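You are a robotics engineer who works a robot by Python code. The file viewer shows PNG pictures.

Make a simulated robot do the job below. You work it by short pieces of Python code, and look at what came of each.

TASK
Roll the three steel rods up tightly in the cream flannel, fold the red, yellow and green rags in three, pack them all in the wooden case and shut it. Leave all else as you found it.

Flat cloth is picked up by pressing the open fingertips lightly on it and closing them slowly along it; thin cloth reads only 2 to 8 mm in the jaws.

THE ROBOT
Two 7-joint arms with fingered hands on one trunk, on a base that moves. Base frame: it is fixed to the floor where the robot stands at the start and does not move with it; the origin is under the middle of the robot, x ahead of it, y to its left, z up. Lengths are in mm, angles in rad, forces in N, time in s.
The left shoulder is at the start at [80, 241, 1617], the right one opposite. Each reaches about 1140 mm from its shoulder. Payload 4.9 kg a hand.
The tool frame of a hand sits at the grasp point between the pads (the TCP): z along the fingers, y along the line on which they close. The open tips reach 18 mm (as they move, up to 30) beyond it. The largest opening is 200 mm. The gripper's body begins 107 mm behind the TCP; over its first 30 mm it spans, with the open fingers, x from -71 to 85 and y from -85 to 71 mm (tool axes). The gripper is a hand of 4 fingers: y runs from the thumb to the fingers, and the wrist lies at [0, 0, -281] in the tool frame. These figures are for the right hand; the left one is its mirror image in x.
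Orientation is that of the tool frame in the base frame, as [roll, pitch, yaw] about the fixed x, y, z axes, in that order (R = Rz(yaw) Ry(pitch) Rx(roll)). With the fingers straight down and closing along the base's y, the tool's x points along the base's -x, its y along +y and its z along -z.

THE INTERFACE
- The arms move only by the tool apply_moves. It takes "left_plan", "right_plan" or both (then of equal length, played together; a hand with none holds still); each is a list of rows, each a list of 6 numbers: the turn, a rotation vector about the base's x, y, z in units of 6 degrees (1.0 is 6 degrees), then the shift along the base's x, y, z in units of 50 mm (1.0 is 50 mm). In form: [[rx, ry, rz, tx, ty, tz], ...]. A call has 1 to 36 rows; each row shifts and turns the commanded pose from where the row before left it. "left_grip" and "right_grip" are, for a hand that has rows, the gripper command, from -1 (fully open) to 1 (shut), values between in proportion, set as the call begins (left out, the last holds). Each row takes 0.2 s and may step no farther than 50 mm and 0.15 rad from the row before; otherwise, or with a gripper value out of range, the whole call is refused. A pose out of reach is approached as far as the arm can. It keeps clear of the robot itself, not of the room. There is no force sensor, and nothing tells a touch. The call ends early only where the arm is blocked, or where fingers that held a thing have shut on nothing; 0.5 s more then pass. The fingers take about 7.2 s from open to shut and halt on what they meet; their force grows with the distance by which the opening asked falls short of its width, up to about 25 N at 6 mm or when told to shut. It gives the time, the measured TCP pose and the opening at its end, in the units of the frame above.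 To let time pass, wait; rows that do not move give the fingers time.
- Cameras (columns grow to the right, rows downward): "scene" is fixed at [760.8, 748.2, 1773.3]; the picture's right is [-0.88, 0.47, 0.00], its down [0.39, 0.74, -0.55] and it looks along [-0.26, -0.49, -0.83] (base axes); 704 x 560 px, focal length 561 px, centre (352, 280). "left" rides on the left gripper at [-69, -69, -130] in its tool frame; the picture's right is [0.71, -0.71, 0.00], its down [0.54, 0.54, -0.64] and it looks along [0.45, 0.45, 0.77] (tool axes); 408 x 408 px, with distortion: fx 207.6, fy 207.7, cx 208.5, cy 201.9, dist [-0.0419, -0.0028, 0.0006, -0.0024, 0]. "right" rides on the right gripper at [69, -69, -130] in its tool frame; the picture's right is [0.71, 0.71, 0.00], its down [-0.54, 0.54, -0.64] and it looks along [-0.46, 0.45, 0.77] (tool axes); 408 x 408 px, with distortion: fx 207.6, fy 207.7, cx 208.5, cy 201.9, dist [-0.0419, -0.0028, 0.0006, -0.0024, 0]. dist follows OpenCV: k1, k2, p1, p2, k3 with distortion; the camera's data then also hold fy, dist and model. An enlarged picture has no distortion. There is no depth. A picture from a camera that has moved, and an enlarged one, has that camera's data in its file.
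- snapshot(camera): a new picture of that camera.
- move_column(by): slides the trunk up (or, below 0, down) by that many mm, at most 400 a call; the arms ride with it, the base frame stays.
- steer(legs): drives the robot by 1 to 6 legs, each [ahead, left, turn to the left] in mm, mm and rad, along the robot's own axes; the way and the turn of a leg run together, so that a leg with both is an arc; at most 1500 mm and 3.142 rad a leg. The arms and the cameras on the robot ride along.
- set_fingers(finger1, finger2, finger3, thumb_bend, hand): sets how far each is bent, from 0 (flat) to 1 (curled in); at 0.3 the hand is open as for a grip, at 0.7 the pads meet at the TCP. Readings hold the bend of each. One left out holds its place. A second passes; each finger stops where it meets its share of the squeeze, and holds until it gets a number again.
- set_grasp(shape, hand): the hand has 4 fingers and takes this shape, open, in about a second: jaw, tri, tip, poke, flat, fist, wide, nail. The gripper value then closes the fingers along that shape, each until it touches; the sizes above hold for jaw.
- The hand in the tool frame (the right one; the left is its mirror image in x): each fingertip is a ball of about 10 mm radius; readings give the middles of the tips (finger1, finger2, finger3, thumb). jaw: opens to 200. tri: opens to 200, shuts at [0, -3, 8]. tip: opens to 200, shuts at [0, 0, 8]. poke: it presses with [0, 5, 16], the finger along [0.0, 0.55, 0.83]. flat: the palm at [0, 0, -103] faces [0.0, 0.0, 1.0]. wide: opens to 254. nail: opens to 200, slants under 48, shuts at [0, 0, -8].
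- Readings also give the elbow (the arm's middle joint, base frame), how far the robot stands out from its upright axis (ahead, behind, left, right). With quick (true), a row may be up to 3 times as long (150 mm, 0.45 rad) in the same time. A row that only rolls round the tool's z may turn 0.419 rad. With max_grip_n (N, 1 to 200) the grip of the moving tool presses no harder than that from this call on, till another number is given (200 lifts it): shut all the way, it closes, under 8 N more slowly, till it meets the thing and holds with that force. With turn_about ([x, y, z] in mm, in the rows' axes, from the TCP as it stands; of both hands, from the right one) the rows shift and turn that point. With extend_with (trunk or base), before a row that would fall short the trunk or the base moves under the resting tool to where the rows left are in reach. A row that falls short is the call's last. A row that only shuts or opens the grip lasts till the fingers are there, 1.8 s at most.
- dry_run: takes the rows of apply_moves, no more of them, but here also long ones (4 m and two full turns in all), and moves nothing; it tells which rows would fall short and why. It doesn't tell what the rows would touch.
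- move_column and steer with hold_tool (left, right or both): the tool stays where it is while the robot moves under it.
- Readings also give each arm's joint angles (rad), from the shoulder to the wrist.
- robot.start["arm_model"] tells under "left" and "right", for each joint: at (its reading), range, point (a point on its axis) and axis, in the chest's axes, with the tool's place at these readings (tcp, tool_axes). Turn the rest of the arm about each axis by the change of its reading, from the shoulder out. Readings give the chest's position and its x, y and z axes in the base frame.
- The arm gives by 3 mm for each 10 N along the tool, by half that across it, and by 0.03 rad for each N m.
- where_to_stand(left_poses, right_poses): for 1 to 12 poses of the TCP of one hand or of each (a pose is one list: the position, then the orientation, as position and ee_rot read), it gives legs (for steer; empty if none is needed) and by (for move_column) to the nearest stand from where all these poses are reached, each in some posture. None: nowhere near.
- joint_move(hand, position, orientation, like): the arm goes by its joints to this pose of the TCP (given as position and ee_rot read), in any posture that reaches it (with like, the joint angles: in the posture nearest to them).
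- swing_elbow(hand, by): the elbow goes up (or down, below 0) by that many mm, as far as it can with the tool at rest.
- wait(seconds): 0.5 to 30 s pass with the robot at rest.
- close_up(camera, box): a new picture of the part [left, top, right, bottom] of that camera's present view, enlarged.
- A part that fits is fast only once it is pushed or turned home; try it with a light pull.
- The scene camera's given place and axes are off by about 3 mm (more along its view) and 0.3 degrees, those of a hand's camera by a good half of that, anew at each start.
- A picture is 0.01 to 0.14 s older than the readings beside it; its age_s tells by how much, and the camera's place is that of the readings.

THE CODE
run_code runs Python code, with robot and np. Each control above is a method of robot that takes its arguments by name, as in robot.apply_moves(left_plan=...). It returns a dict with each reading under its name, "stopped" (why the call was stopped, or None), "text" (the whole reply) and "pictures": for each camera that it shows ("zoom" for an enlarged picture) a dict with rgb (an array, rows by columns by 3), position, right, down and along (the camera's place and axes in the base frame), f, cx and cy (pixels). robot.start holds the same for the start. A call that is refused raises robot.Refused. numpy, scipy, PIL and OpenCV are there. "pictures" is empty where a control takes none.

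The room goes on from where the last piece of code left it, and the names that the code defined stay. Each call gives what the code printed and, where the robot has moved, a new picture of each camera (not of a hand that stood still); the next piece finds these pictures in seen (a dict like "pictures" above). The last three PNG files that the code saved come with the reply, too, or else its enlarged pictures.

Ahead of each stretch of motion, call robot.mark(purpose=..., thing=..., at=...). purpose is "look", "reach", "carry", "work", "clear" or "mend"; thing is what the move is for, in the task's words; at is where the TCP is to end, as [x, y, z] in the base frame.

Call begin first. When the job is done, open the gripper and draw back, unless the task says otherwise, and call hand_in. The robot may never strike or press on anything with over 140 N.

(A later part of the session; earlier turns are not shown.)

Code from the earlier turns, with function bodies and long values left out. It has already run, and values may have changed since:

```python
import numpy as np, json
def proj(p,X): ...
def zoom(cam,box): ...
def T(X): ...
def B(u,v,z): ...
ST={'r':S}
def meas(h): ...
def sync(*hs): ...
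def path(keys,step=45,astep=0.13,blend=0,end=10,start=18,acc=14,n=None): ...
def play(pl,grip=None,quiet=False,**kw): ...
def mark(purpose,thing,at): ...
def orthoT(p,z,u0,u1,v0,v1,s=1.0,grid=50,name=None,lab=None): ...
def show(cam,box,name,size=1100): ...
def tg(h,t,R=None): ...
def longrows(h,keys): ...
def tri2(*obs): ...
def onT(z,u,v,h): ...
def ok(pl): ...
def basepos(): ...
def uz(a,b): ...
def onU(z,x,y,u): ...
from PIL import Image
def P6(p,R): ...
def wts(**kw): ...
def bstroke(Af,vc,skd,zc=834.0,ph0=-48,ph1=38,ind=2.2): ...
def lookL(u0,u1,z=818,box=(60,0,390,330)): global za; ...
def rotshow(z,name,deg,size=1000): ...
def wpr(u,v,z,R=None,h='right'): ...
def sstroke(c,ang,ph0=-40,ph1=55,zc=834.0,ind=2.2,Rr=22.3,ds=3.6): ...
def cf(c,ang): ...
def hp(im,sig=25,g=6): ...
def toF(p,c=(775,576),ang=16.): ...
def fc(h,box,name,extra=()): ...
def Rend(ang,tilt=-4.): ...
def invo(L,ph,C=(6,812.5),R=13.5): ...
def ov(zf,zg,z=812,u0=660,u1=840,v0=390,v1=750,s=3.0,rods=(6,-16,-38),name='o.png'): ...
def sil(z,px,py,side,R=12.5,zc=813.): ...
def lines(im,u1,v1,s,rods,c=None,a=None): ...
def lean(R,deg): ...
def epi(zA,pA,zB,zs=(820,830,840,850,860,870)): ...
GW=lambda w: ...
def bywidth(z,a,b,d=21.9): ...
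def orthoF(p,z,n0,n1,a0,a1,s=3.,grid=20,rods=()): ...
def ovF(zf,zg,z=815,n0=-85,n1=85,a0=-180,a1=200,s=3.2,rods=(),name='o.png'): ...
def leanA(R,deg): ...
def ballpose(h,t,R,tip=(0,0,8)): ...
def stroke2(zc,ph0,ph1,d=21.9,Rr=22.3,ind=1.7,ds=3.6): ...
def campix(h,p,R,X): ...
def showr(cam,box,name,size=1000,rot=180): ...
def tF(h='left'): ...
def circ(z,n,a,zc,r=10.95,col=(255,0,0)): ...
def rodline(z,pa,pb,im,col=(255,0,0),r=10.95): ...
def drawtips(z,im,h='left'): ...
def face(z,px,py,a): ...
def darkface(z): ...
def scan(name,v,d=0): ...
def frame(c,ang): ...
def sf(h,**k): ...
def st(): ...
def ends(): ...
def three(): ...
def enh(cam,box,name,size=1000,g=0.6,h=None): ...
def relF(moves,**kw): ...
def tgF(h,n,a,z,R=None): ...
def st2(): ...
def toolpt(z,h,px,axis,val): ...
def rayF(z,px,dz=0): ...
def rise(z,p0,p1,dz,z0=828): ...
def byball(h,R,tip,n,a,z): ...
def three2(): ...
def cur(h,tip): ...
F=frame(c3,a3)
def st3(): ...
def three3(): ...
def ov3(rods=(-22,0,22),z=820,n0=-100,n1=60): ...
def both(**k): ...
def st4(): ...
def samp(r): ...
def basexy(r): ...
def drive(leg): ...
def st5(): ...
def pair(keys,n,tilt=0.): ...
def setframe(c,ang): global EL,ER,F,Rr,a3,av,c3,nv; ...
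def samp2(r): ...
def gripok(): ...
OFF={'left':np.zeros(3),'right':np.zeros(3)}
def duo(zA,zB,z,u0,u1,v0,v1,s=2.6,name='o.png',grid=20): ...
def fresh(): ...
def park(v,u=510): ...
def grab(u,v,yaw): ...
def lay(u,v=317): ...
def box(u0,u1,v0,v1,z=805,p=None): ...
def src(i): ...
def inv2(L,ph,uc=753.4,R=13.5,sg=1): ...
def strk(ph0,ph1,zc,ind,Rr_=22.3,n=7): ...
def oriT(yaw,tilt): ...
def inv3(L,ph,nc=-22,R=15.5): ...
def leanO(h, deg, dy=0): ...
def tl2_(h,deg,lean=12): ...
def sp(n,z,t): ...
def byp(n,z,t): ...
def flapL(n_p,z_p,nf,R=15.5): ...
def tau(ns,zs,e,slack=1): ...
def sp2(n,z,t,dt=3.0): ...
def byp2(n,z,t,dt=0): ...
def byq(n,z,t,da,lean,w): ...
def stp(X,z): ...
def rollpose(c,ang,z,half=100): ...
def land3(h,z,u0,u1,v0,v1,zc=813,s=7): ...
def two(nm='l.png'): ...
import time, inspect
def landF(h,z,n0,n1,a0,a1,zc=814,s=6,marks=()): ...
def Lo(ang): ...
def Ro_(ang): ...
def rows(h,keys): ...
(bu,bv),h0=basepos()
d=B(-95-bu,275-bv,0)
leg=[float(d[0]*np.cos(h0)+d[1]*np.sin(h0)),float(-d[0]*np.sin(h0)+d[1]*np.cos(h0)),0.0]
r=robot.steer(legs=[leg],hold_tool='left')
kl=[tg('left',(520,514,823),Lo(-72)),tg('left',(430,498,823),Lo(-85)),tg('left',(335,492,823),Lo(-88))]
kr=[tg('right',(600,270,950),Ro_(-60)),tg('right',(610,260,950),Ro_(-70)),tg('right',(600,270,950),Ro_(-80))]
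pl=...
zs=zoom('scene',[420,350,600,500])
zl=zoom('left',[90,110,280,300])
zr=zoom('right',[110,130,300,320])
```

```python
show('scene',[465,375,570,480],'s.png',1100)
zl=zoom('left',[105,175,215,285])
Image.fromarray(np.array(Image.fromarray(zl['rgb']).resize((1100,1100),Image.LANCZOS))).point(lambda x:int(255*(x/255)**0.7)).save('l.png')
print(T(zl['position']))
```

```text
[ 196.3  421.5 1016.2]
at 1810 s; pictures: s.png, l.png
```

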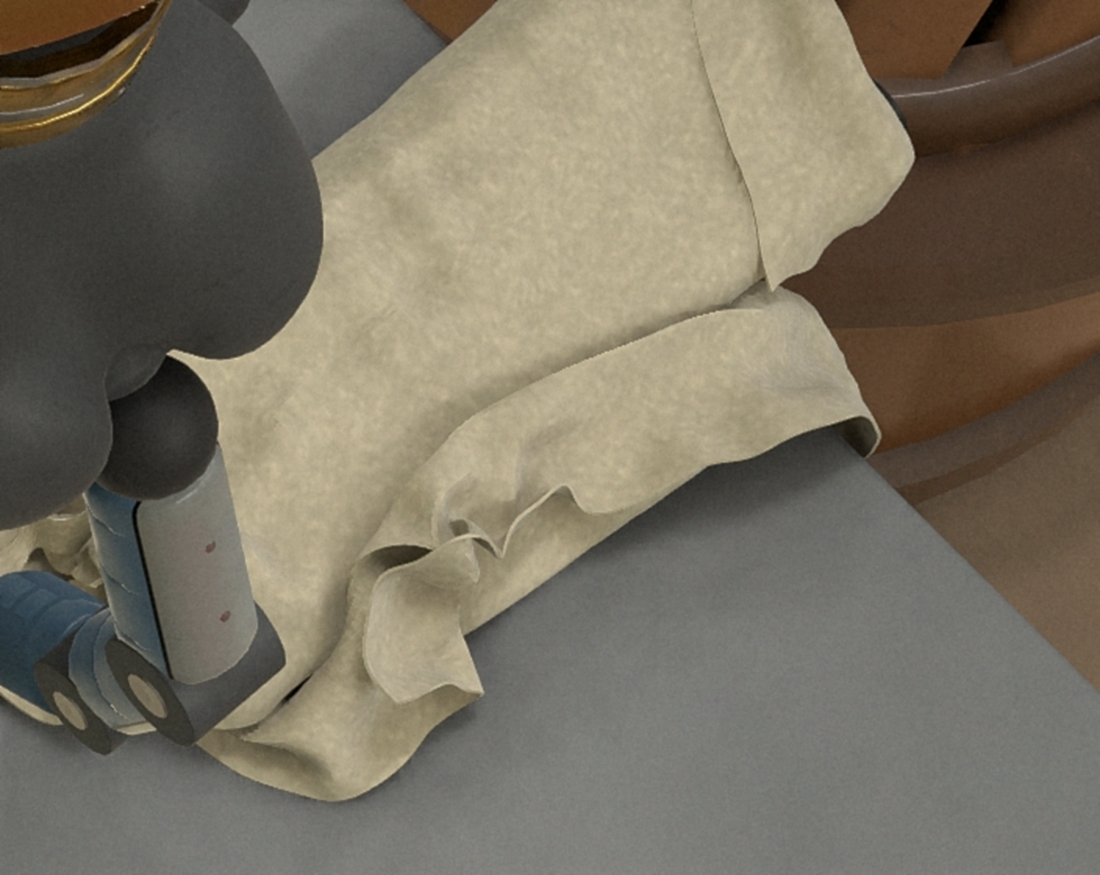

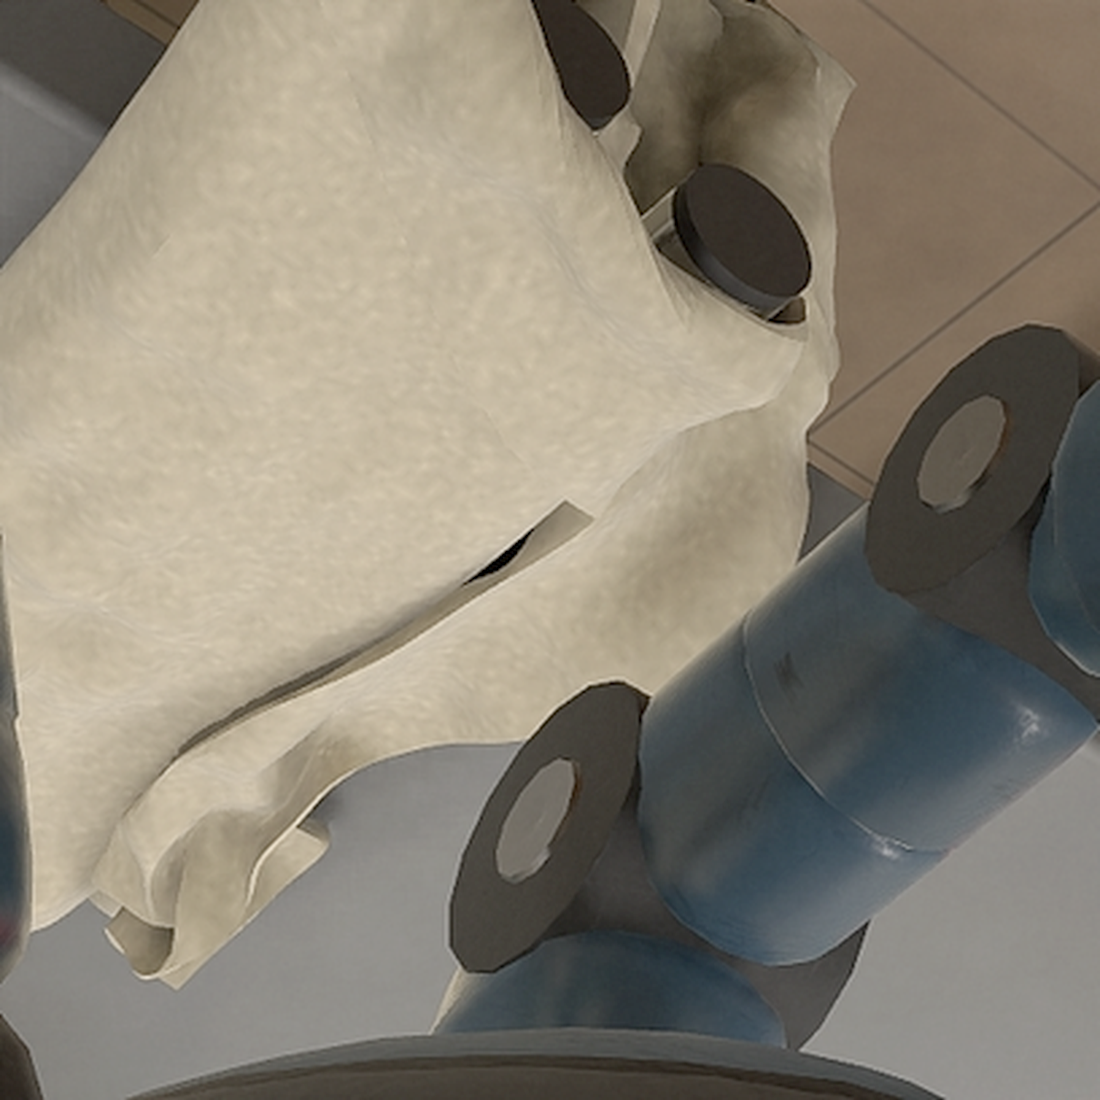

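```python
mark('mend','cream flannel: corners of its outer flap',B(300,610,860))
pl=path({'left':[tg('left',(285,620,860),Lo(-90))],'right':[tg('right',(570,560,905),Ro_(-90))]},step=30,start=10,end=8,acc=8)
if ok(pl): play(pl)
zl=zoom('left',[90,130,270,310]); zr=zoom('right',[160,120,340,300])
Image.fromarray(np.hstack([np.array(Image.fromarray(z['rgb']).resize((900,900),Image.LANCZOS)) for z in (zl,zr)])).point(lambda x:int(255*(x/255)**0.8)).save('l.png')
print(T(zl['position']),T(zr['position'])); ZL1,ZR1=zl,zr
```

```text
left t=1811.6 T [285.2 620.3 859.9] err [-0.1  0.6  0.5] rot err 0.2 w 59.5 fingers bend [0.5, 1.0, 0.5, 0.56] q [1.25, 1.717, -2.335, 2.431, 1.033, -0.979, 1.293]
right t=1811.6 T [570.2 560.7 905.1] err [ 0.   0.6 -0.1] rot err 0.3 w 86.5 fingers bend [0.49, 1.0, 0.52, 0.42] q [-0.272, 1.417, -1.728, 0.96, 1.532, -1.351, -1.888]
[216.7 551.8 990.3] [ 638.1  490.6 1036. ]
at 1812 s; pictures: scene, right, left, l.png
```

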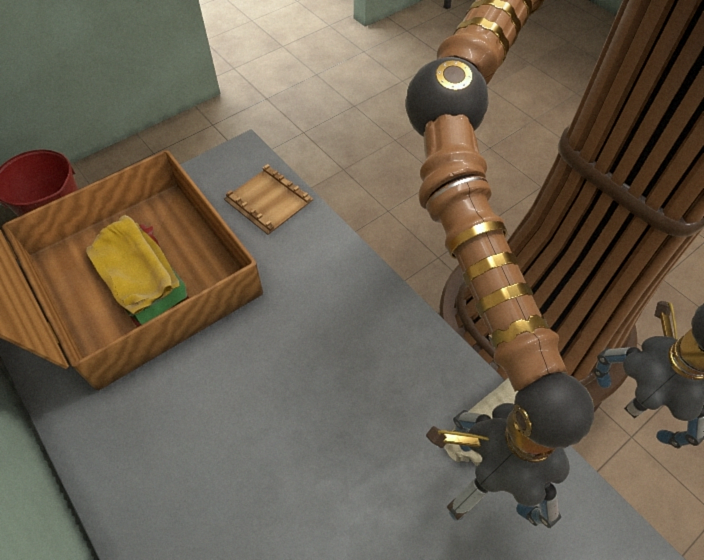

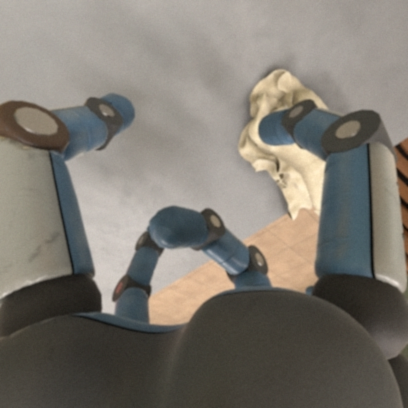

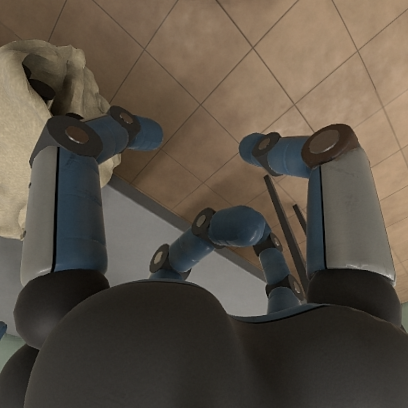

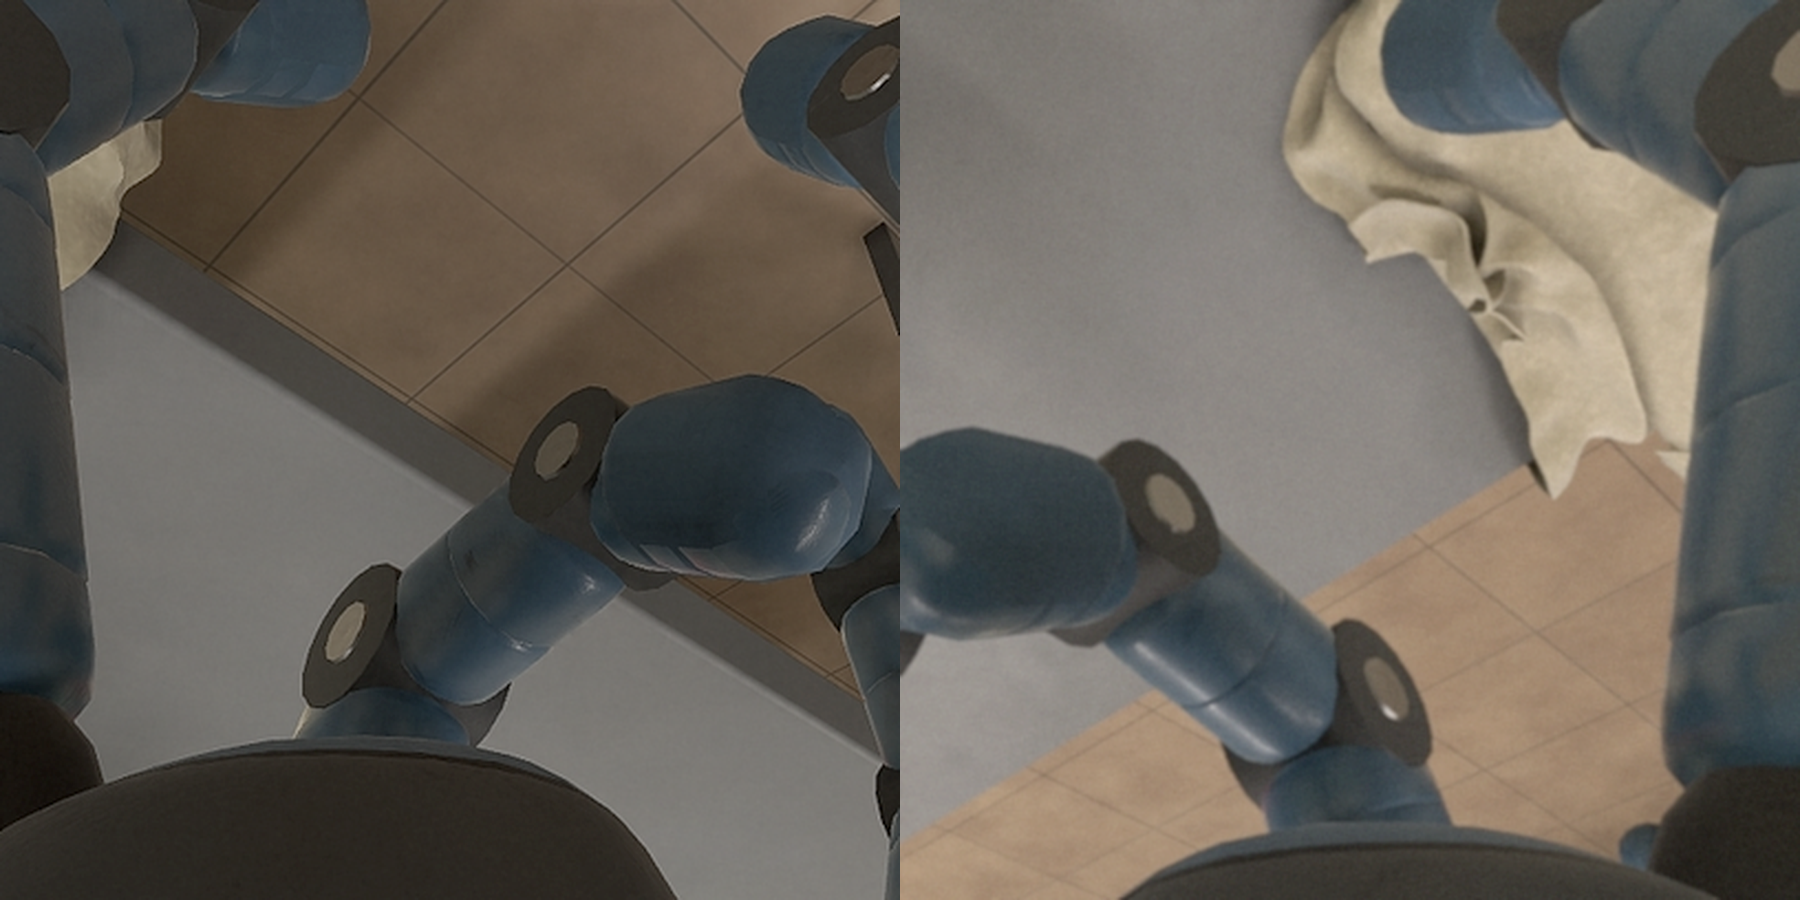

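```python
pl=path({'left':[tg('left',(275,562,852),Lo(-90))]},step=20,start=10,end=8,acc=8)
if ok(pl): play(pl)
zl=zoom('left',[90,100,250,260])
Image.fromarray(np.array(Image.fromarray(zl['rgb']).resize((1100,1100),Image.LANCZOS))).point(lambda x:int(255*(x/255)**0.7)).save('l.png')
print(T(zl['position'])); ZL2=zl
Image.fromarray(np.array(Image.fromarray(zoom('left',[0,20,150,170])['rgb']).resize((1000,1000),Image.LANCZOS))).point(lambda x:int(255*(x/255)**0.7)).save('l2.png')
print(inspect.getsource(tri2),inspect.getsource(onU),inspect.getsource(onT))
```

```text
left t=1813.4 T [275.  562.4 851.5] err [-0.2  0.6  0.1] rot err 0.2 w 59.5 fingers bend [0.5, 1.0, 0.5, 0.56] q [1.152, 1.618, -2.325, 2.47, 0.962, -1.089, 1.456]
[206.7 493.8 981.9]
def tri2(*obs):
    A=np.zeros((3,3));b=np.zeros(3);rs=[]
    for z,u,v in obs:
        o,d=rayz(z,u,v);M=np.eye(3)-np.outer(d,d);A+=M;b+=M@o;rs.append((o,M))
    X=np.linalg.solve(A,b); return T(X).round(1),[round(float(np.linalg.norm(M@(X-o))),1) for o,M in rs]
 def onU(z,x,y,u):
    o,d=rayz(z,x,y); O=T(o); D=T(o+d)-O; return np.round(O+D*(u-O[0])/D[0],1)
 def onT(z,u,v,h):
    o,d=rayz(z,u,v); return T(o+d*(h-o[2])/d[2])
at 1813 s; pictures: scene, left, l.png, l2.png
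```

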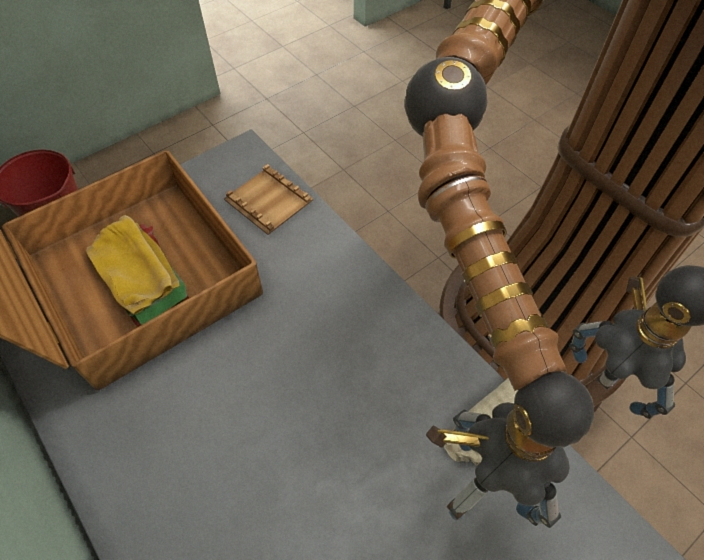

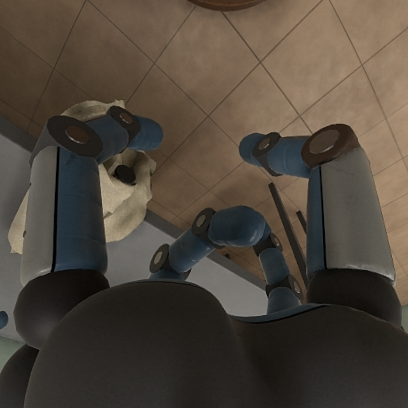

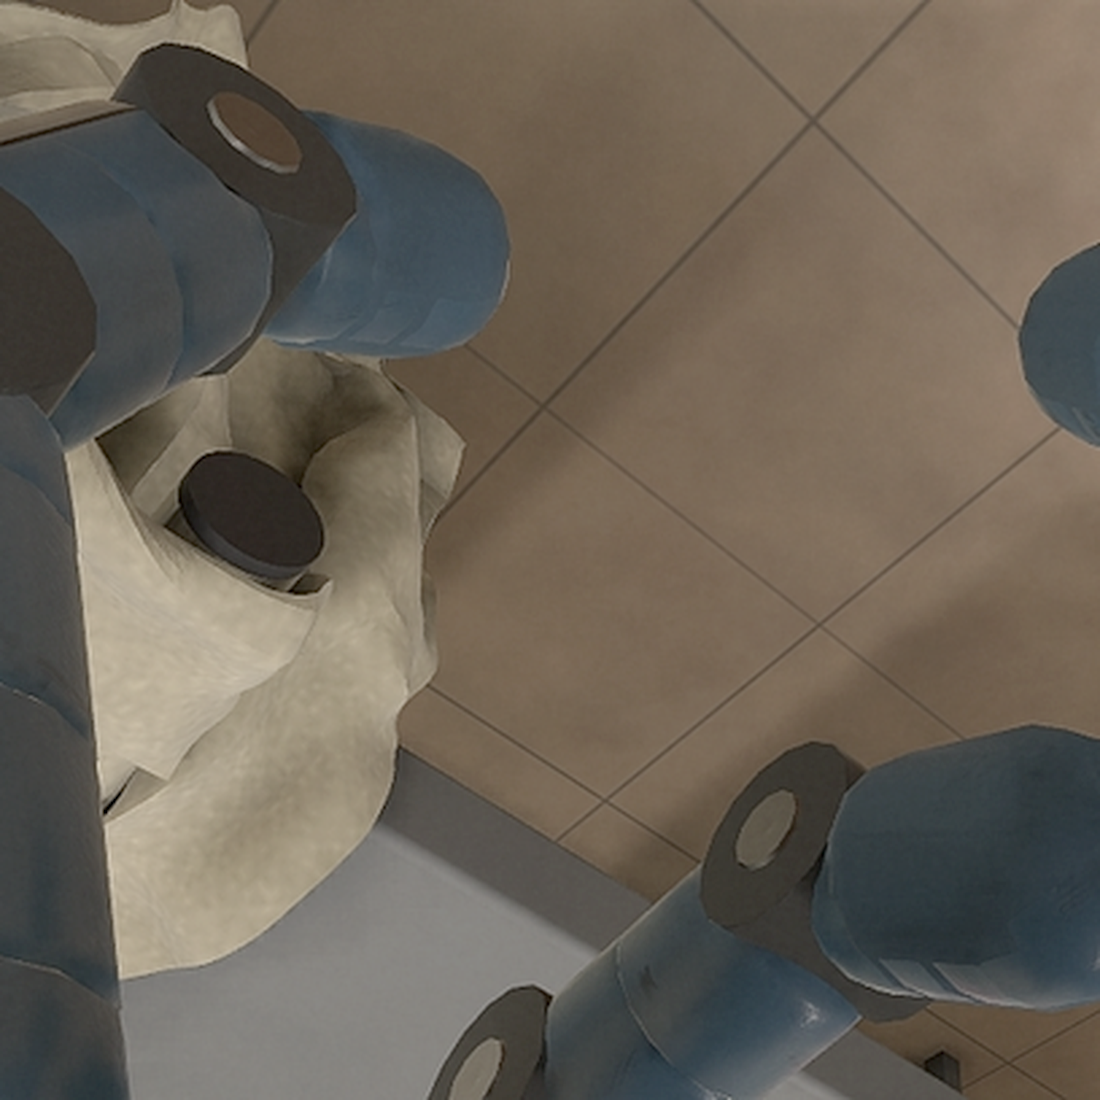

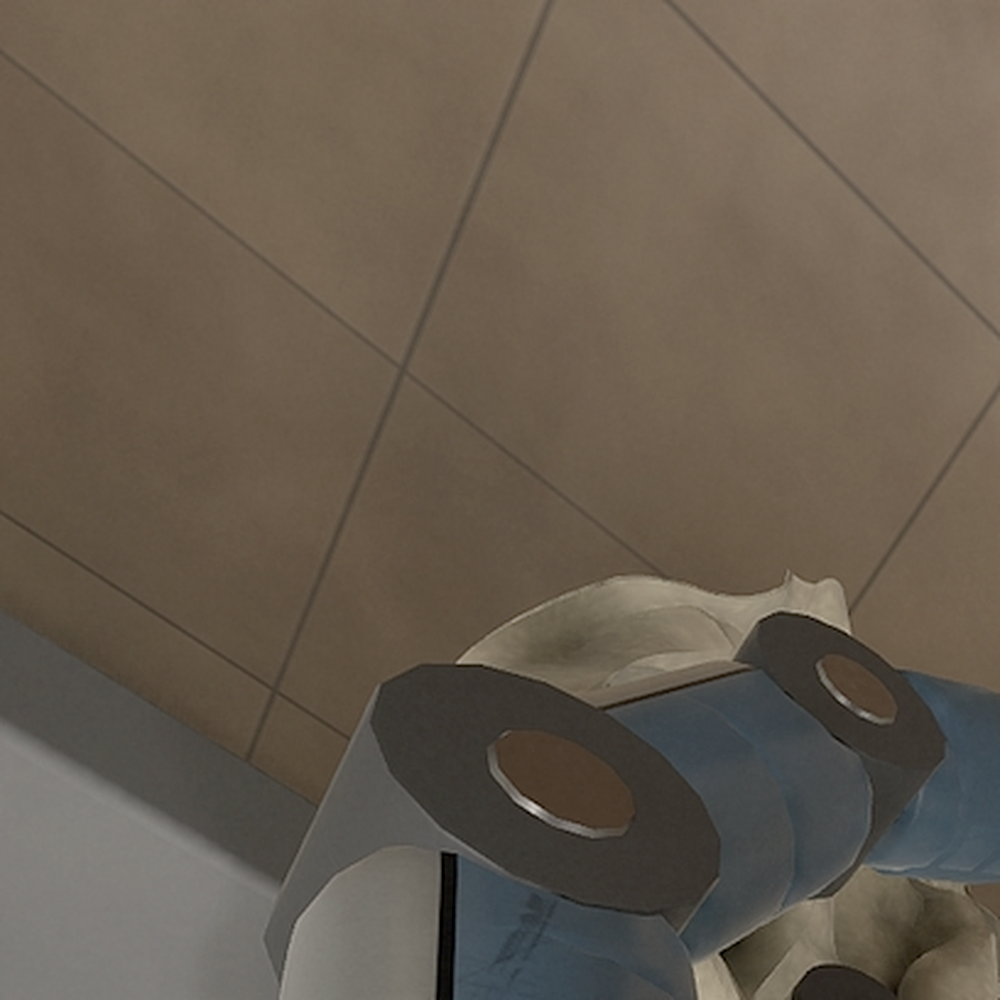

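```python
def px(z,x,y,S): 
    H,W=z['rgb'].shape[:2]; return (z,x*W/S,y*H/S)
print(tri2(px(ZL1,160,122,900),px(ZL2,463,445,1100)))
print(tri2(px(ZL1,162,165,900),px(ZL2,437,668,1100)), tri2(px(ZL1,120,205,900),px(ZL2,398,715,1100)))
for (x,y) in [(463,445),(415,400),(385,360),(437,668),(398,715),(385,815)]:
    print((x,y),[onU(*px(ZL2,x,y,1100),u) for u in (390,370,350)])
zs=zoom('scene',[380,360,620,560]); 
print('far corner',[onT(*px(ZR1,468,260,900),h).round(1) for h in (810,820,830,840)])
show('right',[230,110,330,210],'r.png',1000)
Image.fromarray(np.array(Image.fromarray(zoom('left',[115,140,175,220])['rgb']).resize((825,1100),Image.LANCZOS))).point(lambda x:int(255*(x/255)**0.7)).save('l.png')
```

```text
Traceback (most recent call last):
  File "code754", line 3, in <module>
    print(tri2(px(ZL1,160,122,900),px(ZL2,463,445,1100)))
          ~~~~^^^^^^^^^^^^^^^^^^^^^^^^^^^^^^^^^^^^^^^^^^
  File "code93", line 5, in tri2
    o,d=rayz(z,u,v);M=np.eye(3)-np.outer(d,d);A+=M;b+=M@o;rs.append((o,M))
        ~~~~^^^^^^^
  File "code69", line 6, in rayz
    k=z['k'];
      ~^^^^^
KeyError: 'k'
at 1813 s; pictures: none, as the robot has not moved
```

```python
def px(z,x,y,S): 
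    z['k']=1.0; H,W=z['rgb'].shape[:2]; return (z,x*W/S,y*H/S)
print(tri2(px(ZL1,160,122,900),px(ZL2,463,445,1100)))
print(tri2(px(ZL1,162,165,900),px(ZL2,437,668,1100)), tri2(px(ZL1,120,205,900),px(ZL2,398,715,1100)))
for (x,y) in [(463,445),(415,400),(385,360),(437,668),(398,715),(385,815)]:
    print((x,y),[onU(*px(ZL2,x,y,1100),u) for u in (390,370,350)])
print('far corner',[onT(*px(ZR1,468,260,900),h).round(1) for h in (810,820,830,840)])
show('right',[230,110,330,210],'r.png',1000)
Image.fromarray(np.array(Image.fromarray(zoom('left',[115,140,175,220])['rgb']).resize((825,1100),Image.LANCZOS))).point(lambda x:int(255*(x/255)**0.7)).save('l.png')
```

```text
(array([378.3, 552. , 726.9]), [17.1, 17.1])
(array([386.9, 564.5, 757.9]), [0.2, 0.2]) (array([394.9, 562.5, 769.2]), [1.0, 1.0])
(463, 445) [array([390. , 553.6, 676.8]), array([370. , 547. , 710.1]), array([350. , 540.5, 743.4])]
(415, 400) [array([390. , 538.6, 673.7]), array([370. , 533.7, 707.4]), array([350. , 528.8, 741. ])]
(385, 360) [array([390. , 528.2, 667.4]), array([370. , 524.4, 701.7]), array([350. , 520.7, 736. ])]
(437, 668) [array([390. , 565.6, 754.5]), array([370. , 557.8, 779.3]), array([350. , 549.9, 804.1])]
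(398, 715) [array([390. , 561.1, 773.3]), array([370. , 553.8, 796.1]), array([350. , 546.4, 818.8])]
(385, 815) [array([390. , 565.2, 798.3]), array([370. , 557.4, 818.3]), array([350. , 549.6, 838.3])]
far corner [array([497.7, 547.1, 810. ]), array([503.9, 544.6, 820. ]), array([510.1, 542.1, 830. ]), array([516.3, 539.6, 840. ])]
at 1813 s; pictures: r.png, l.png
```

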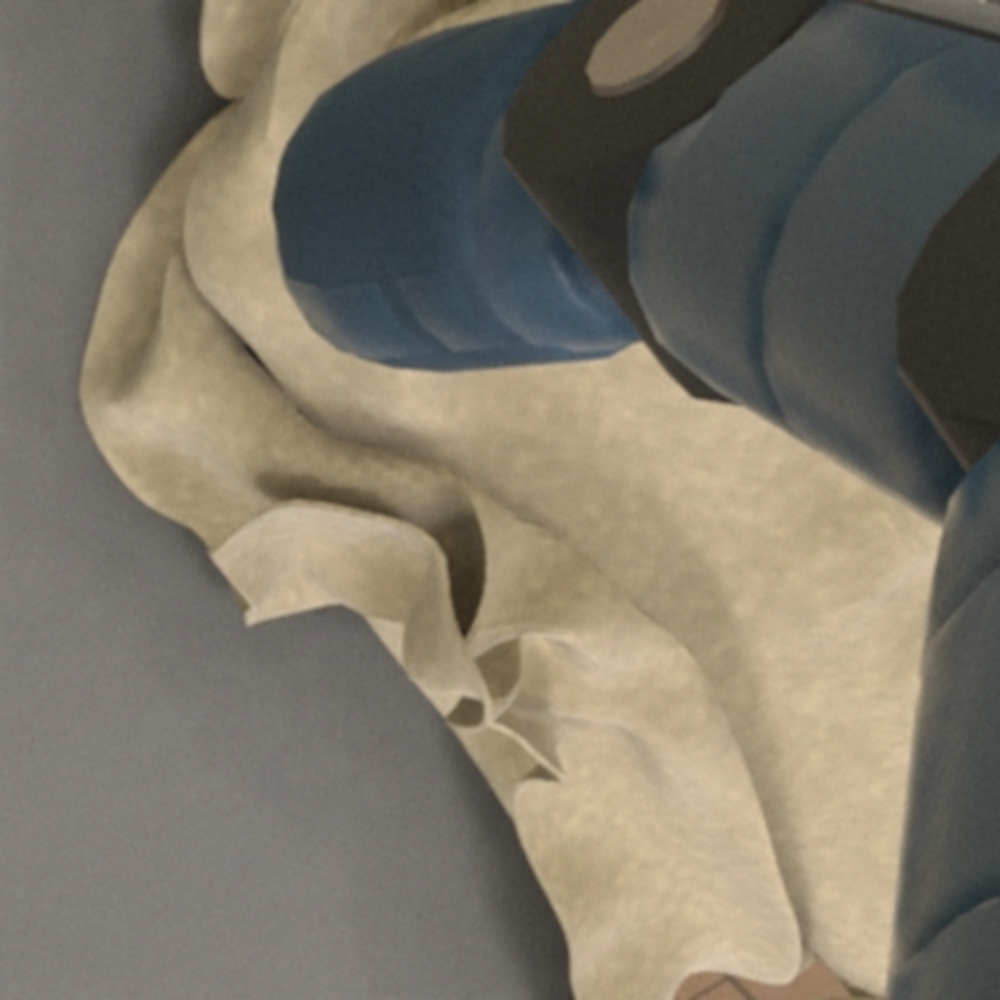

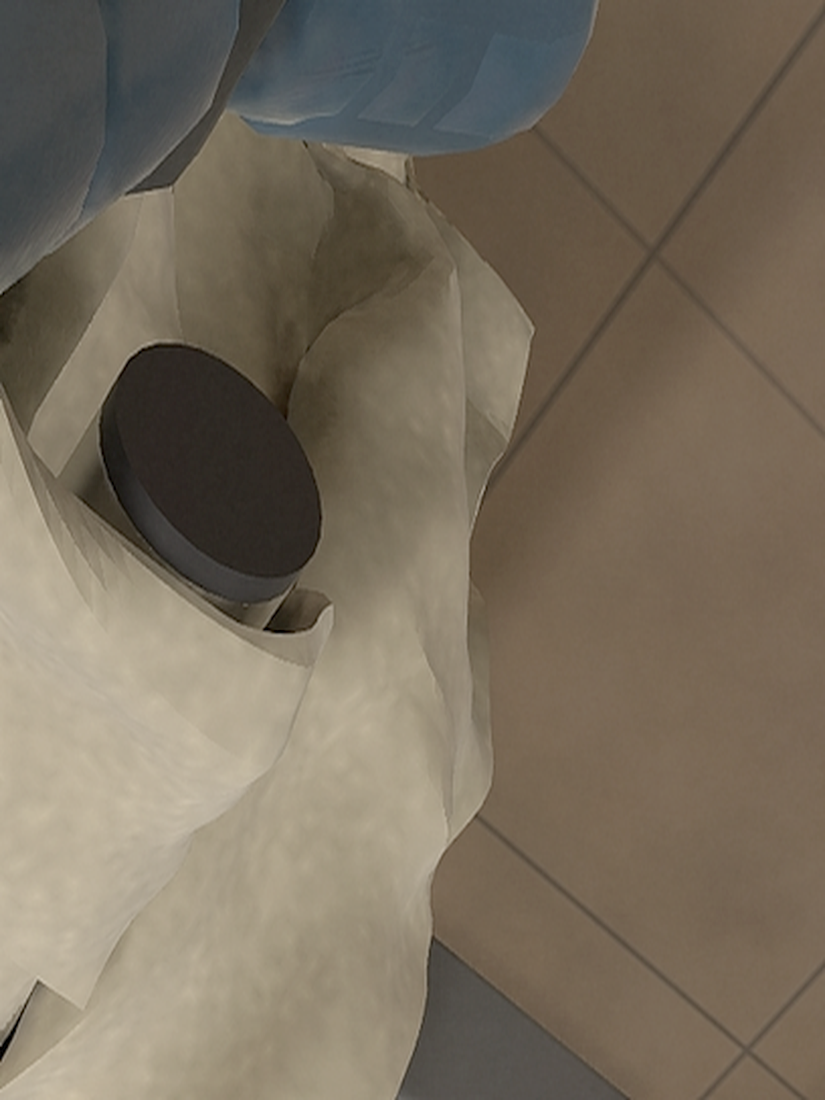

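```python
setframe((433,495),-90.0); print(F(0,100,0),F(20,0,0))
ST['r']=robot.set_fingers(hand='right',finger1=0.50,finger3=0.47,thumb_bend=0.26); ST['r']=robot.wait(seconds=1.0); print(ST['r']['right_fingertips'])
fresh()
pl=path({'right':[tg('right',(474,498,880),Ro_(-90)),tg('right',(470,498,850),Ro_(-90))]},step=25,start=10,end=6,acc=8,blend=6)
pl2=longrows('right',[tg('right',(470,498,823),Ro_(-90)),tg('right',(610,498,823),Ro_(-90)),tg('right',(660,600,820),Ro_(-90))])
print(robot.dry_run(right_plan=pl2)['text'])
mark('mend','flannel roll with the three steel rods',B(470,498,823))
if ok(pl): play(pl,max_grip_n=14); fresh()
zr=zoom('right',[108,90,338,320])
Image.fromarray(landF('right',zr,-90,80,-150,60,s=5)).save('o.png')
```

```text
(np.float64(333.0), np.float64(495.0), 0) (np.float64(433.0), np.float64(475.0), 0)
[[61.6, -0.3, 8.1], [0.8, -26.5, -56.4], [-66.7, -1.1, 8.1], [0.2, -123.4, 3.1]]
right hand would fall short: row 3 (row 3: the arm is stretched; short by 60.0 mm and 0.0 rad; no clear posture reaches the last pose from here; it does with the base 71.0 mm ahead and 71.0 to the left and the trunk moved by -150.0; it does with the tool turned by [0.436, -0.297, 0.0] rad about the base axes; with extend_with the robot looks for a place from which the rows are in reach)
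right fingertips at the last pose, as now bent (base frame): [[557.0, 645.0, 812.0], [572.0, 709.0, 877.0], [535.0, 771.0, 812.0], [668.0, 726.0, 817.0]]
right t=1817.8 T [469.7 497.8 850.3] err [-0.3  0.2  0.3] rot err 0.2 w 122.7 fingers bend [0.5, 1.0, 0.47, 0.26] q [-0.079, 1.391, -1.855, 1.429, 1.422, -1.265, -1.59]
cam n,a,z [  67. -105.] 981
at 1818 s; pictures: scene, right, o.png
```

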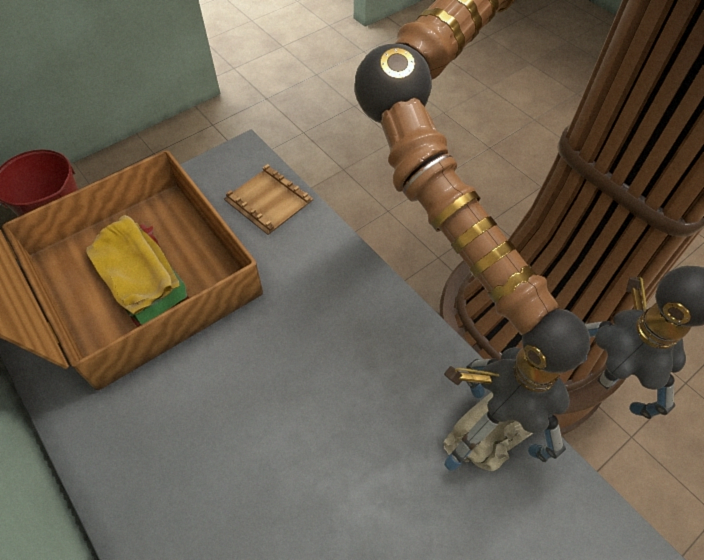

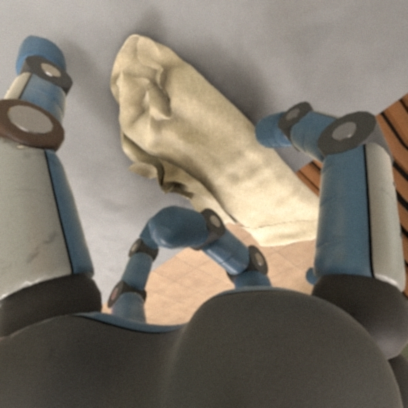

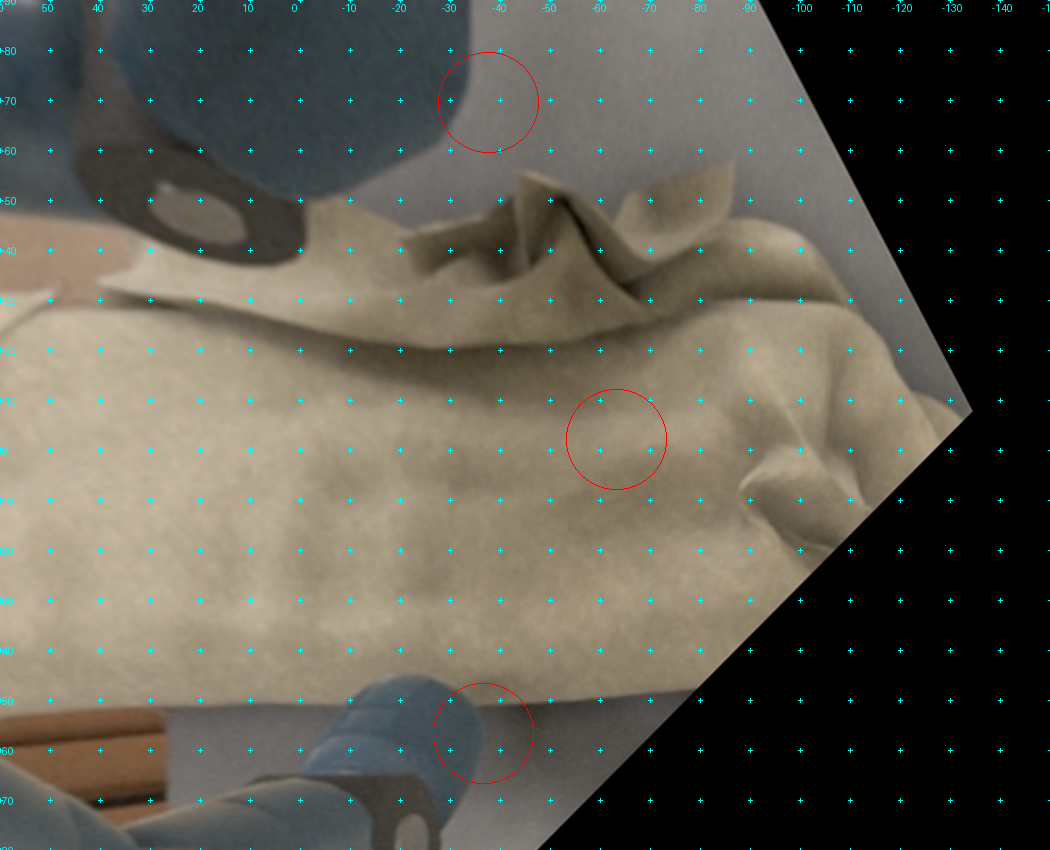

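```python
play(path({'right':[tgF('right',7.5,-37,840),tgF('right',7.5,-37,823.5)]},step=12,start=8,end=4,acc=4,blend=2),quiet=True)
ST['r']=robot.set_fingers(hand='right',finger1=0.53,finger3=0.60); ST['r']=robot.wait(seconds=1.0); print(tF('right'))
w=tF('right')[0][0]-tF('right')[2][0]; print(w)
if w<103:
    pl=path({'right':[tgF('right',7.5,-172,824)],'left':[tg('left',(330,560,890),Lo(-90))]},step=16,start=5,end=4,acc=3)
    if ok(pl): play(pl); print(tF('right'))
zl=zoom('left',[40,130,260,350]); zr=zoom('right',[108,90,338,320])
Image.fromarray(np.hstack([np.array(Image.fromarray(z['rgb']).resize((900,900),Image.LANCZOS)) for z in (zl,zr)])).point(lambda x:int(255*(x/255)**0.8)).save('l.png')
```

```text
[[60.5, -37.2, 815.0], [8.5, -63.8, 879.7], [-27.6, -37.7, 816.2], [7.2, -161.4, 821.7]]
88.1
right t=1824.4 T [604.8 487.7 823. ] err [-0.5  0.4 -0.7] rot err 0.3 w 119.5 fingers bend [0.53, 1.0, 0.6, 0.26] q [-0.175, 1.332, -1.794, 0.942, 1.503, -1.248, -1.993]
left t=1824.4 T [330.3 560.3 889.7] err [0.5 1.  0.1] rot err 0.2 w 59.5 fingers bend [0.5, 1.0, 0.5, 0.56] q [1.107, 1.702, -2.196, 2.405, 1.164, -1.063, 1.367]
[[60.2, -171.7, 814.7], [8.1, -198.4, 879.4], [-28.2, -171.9, 815.1], [6.9, -295.9, 821.1]]
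at 1824 s; pictures: scene, right, left, l.png
```

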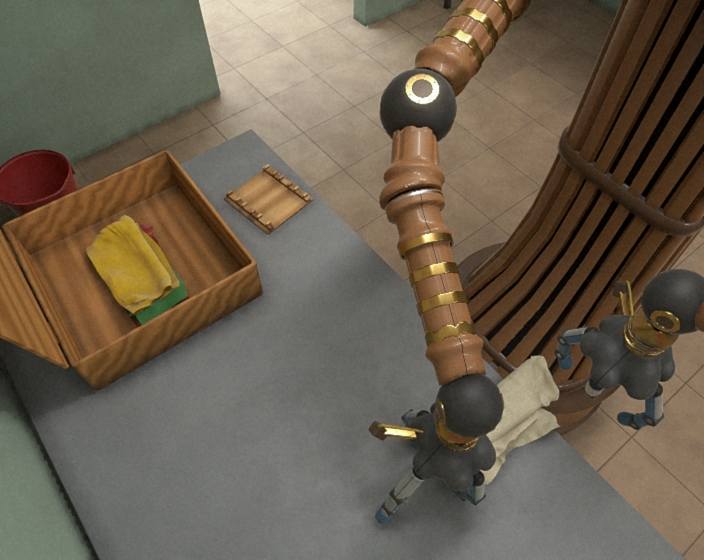

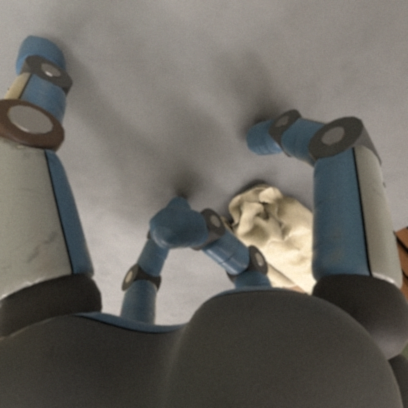

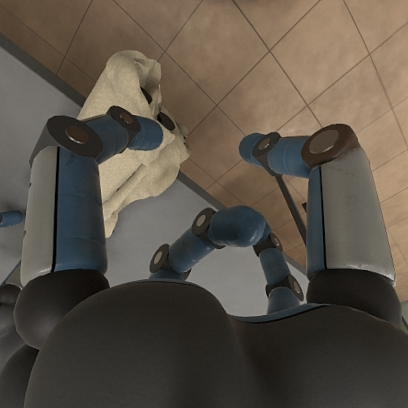

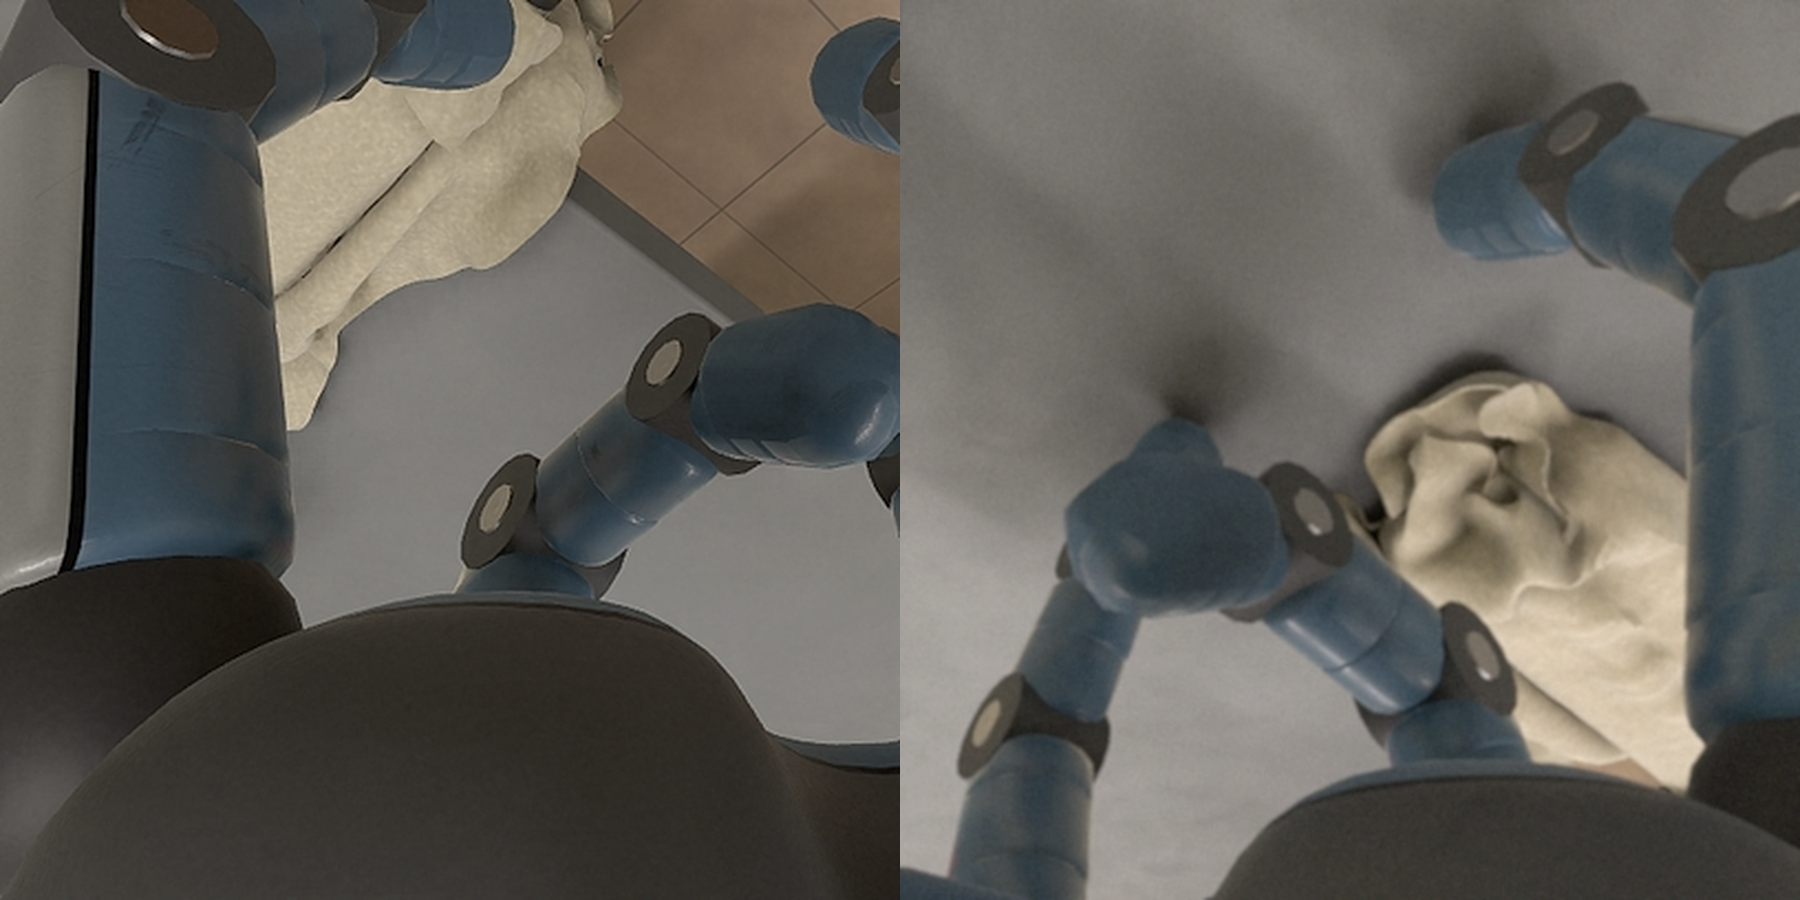

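```python
s=robot.snapshot(camera='scene')['pictures']['scene']
Image.fromarray(s['rgb']).resize((1408,1120),Image.LANCZOS).save('a.png')
print(proj(s,np.array([B(450,490,815)])))
l=robot.snapshot(camera='left')['pictures']['left']; r_=robot.snapshot(camera='right')['pictures']['right']
Image.fromarray(np.hstack([l['rgb'],r_['rgb']])).resize((1632,816),Image.LANCZOS).save('b.png')
```

```text
[[502.9 412.9]]
at 1824 s; pictures: a.png, b.png
```

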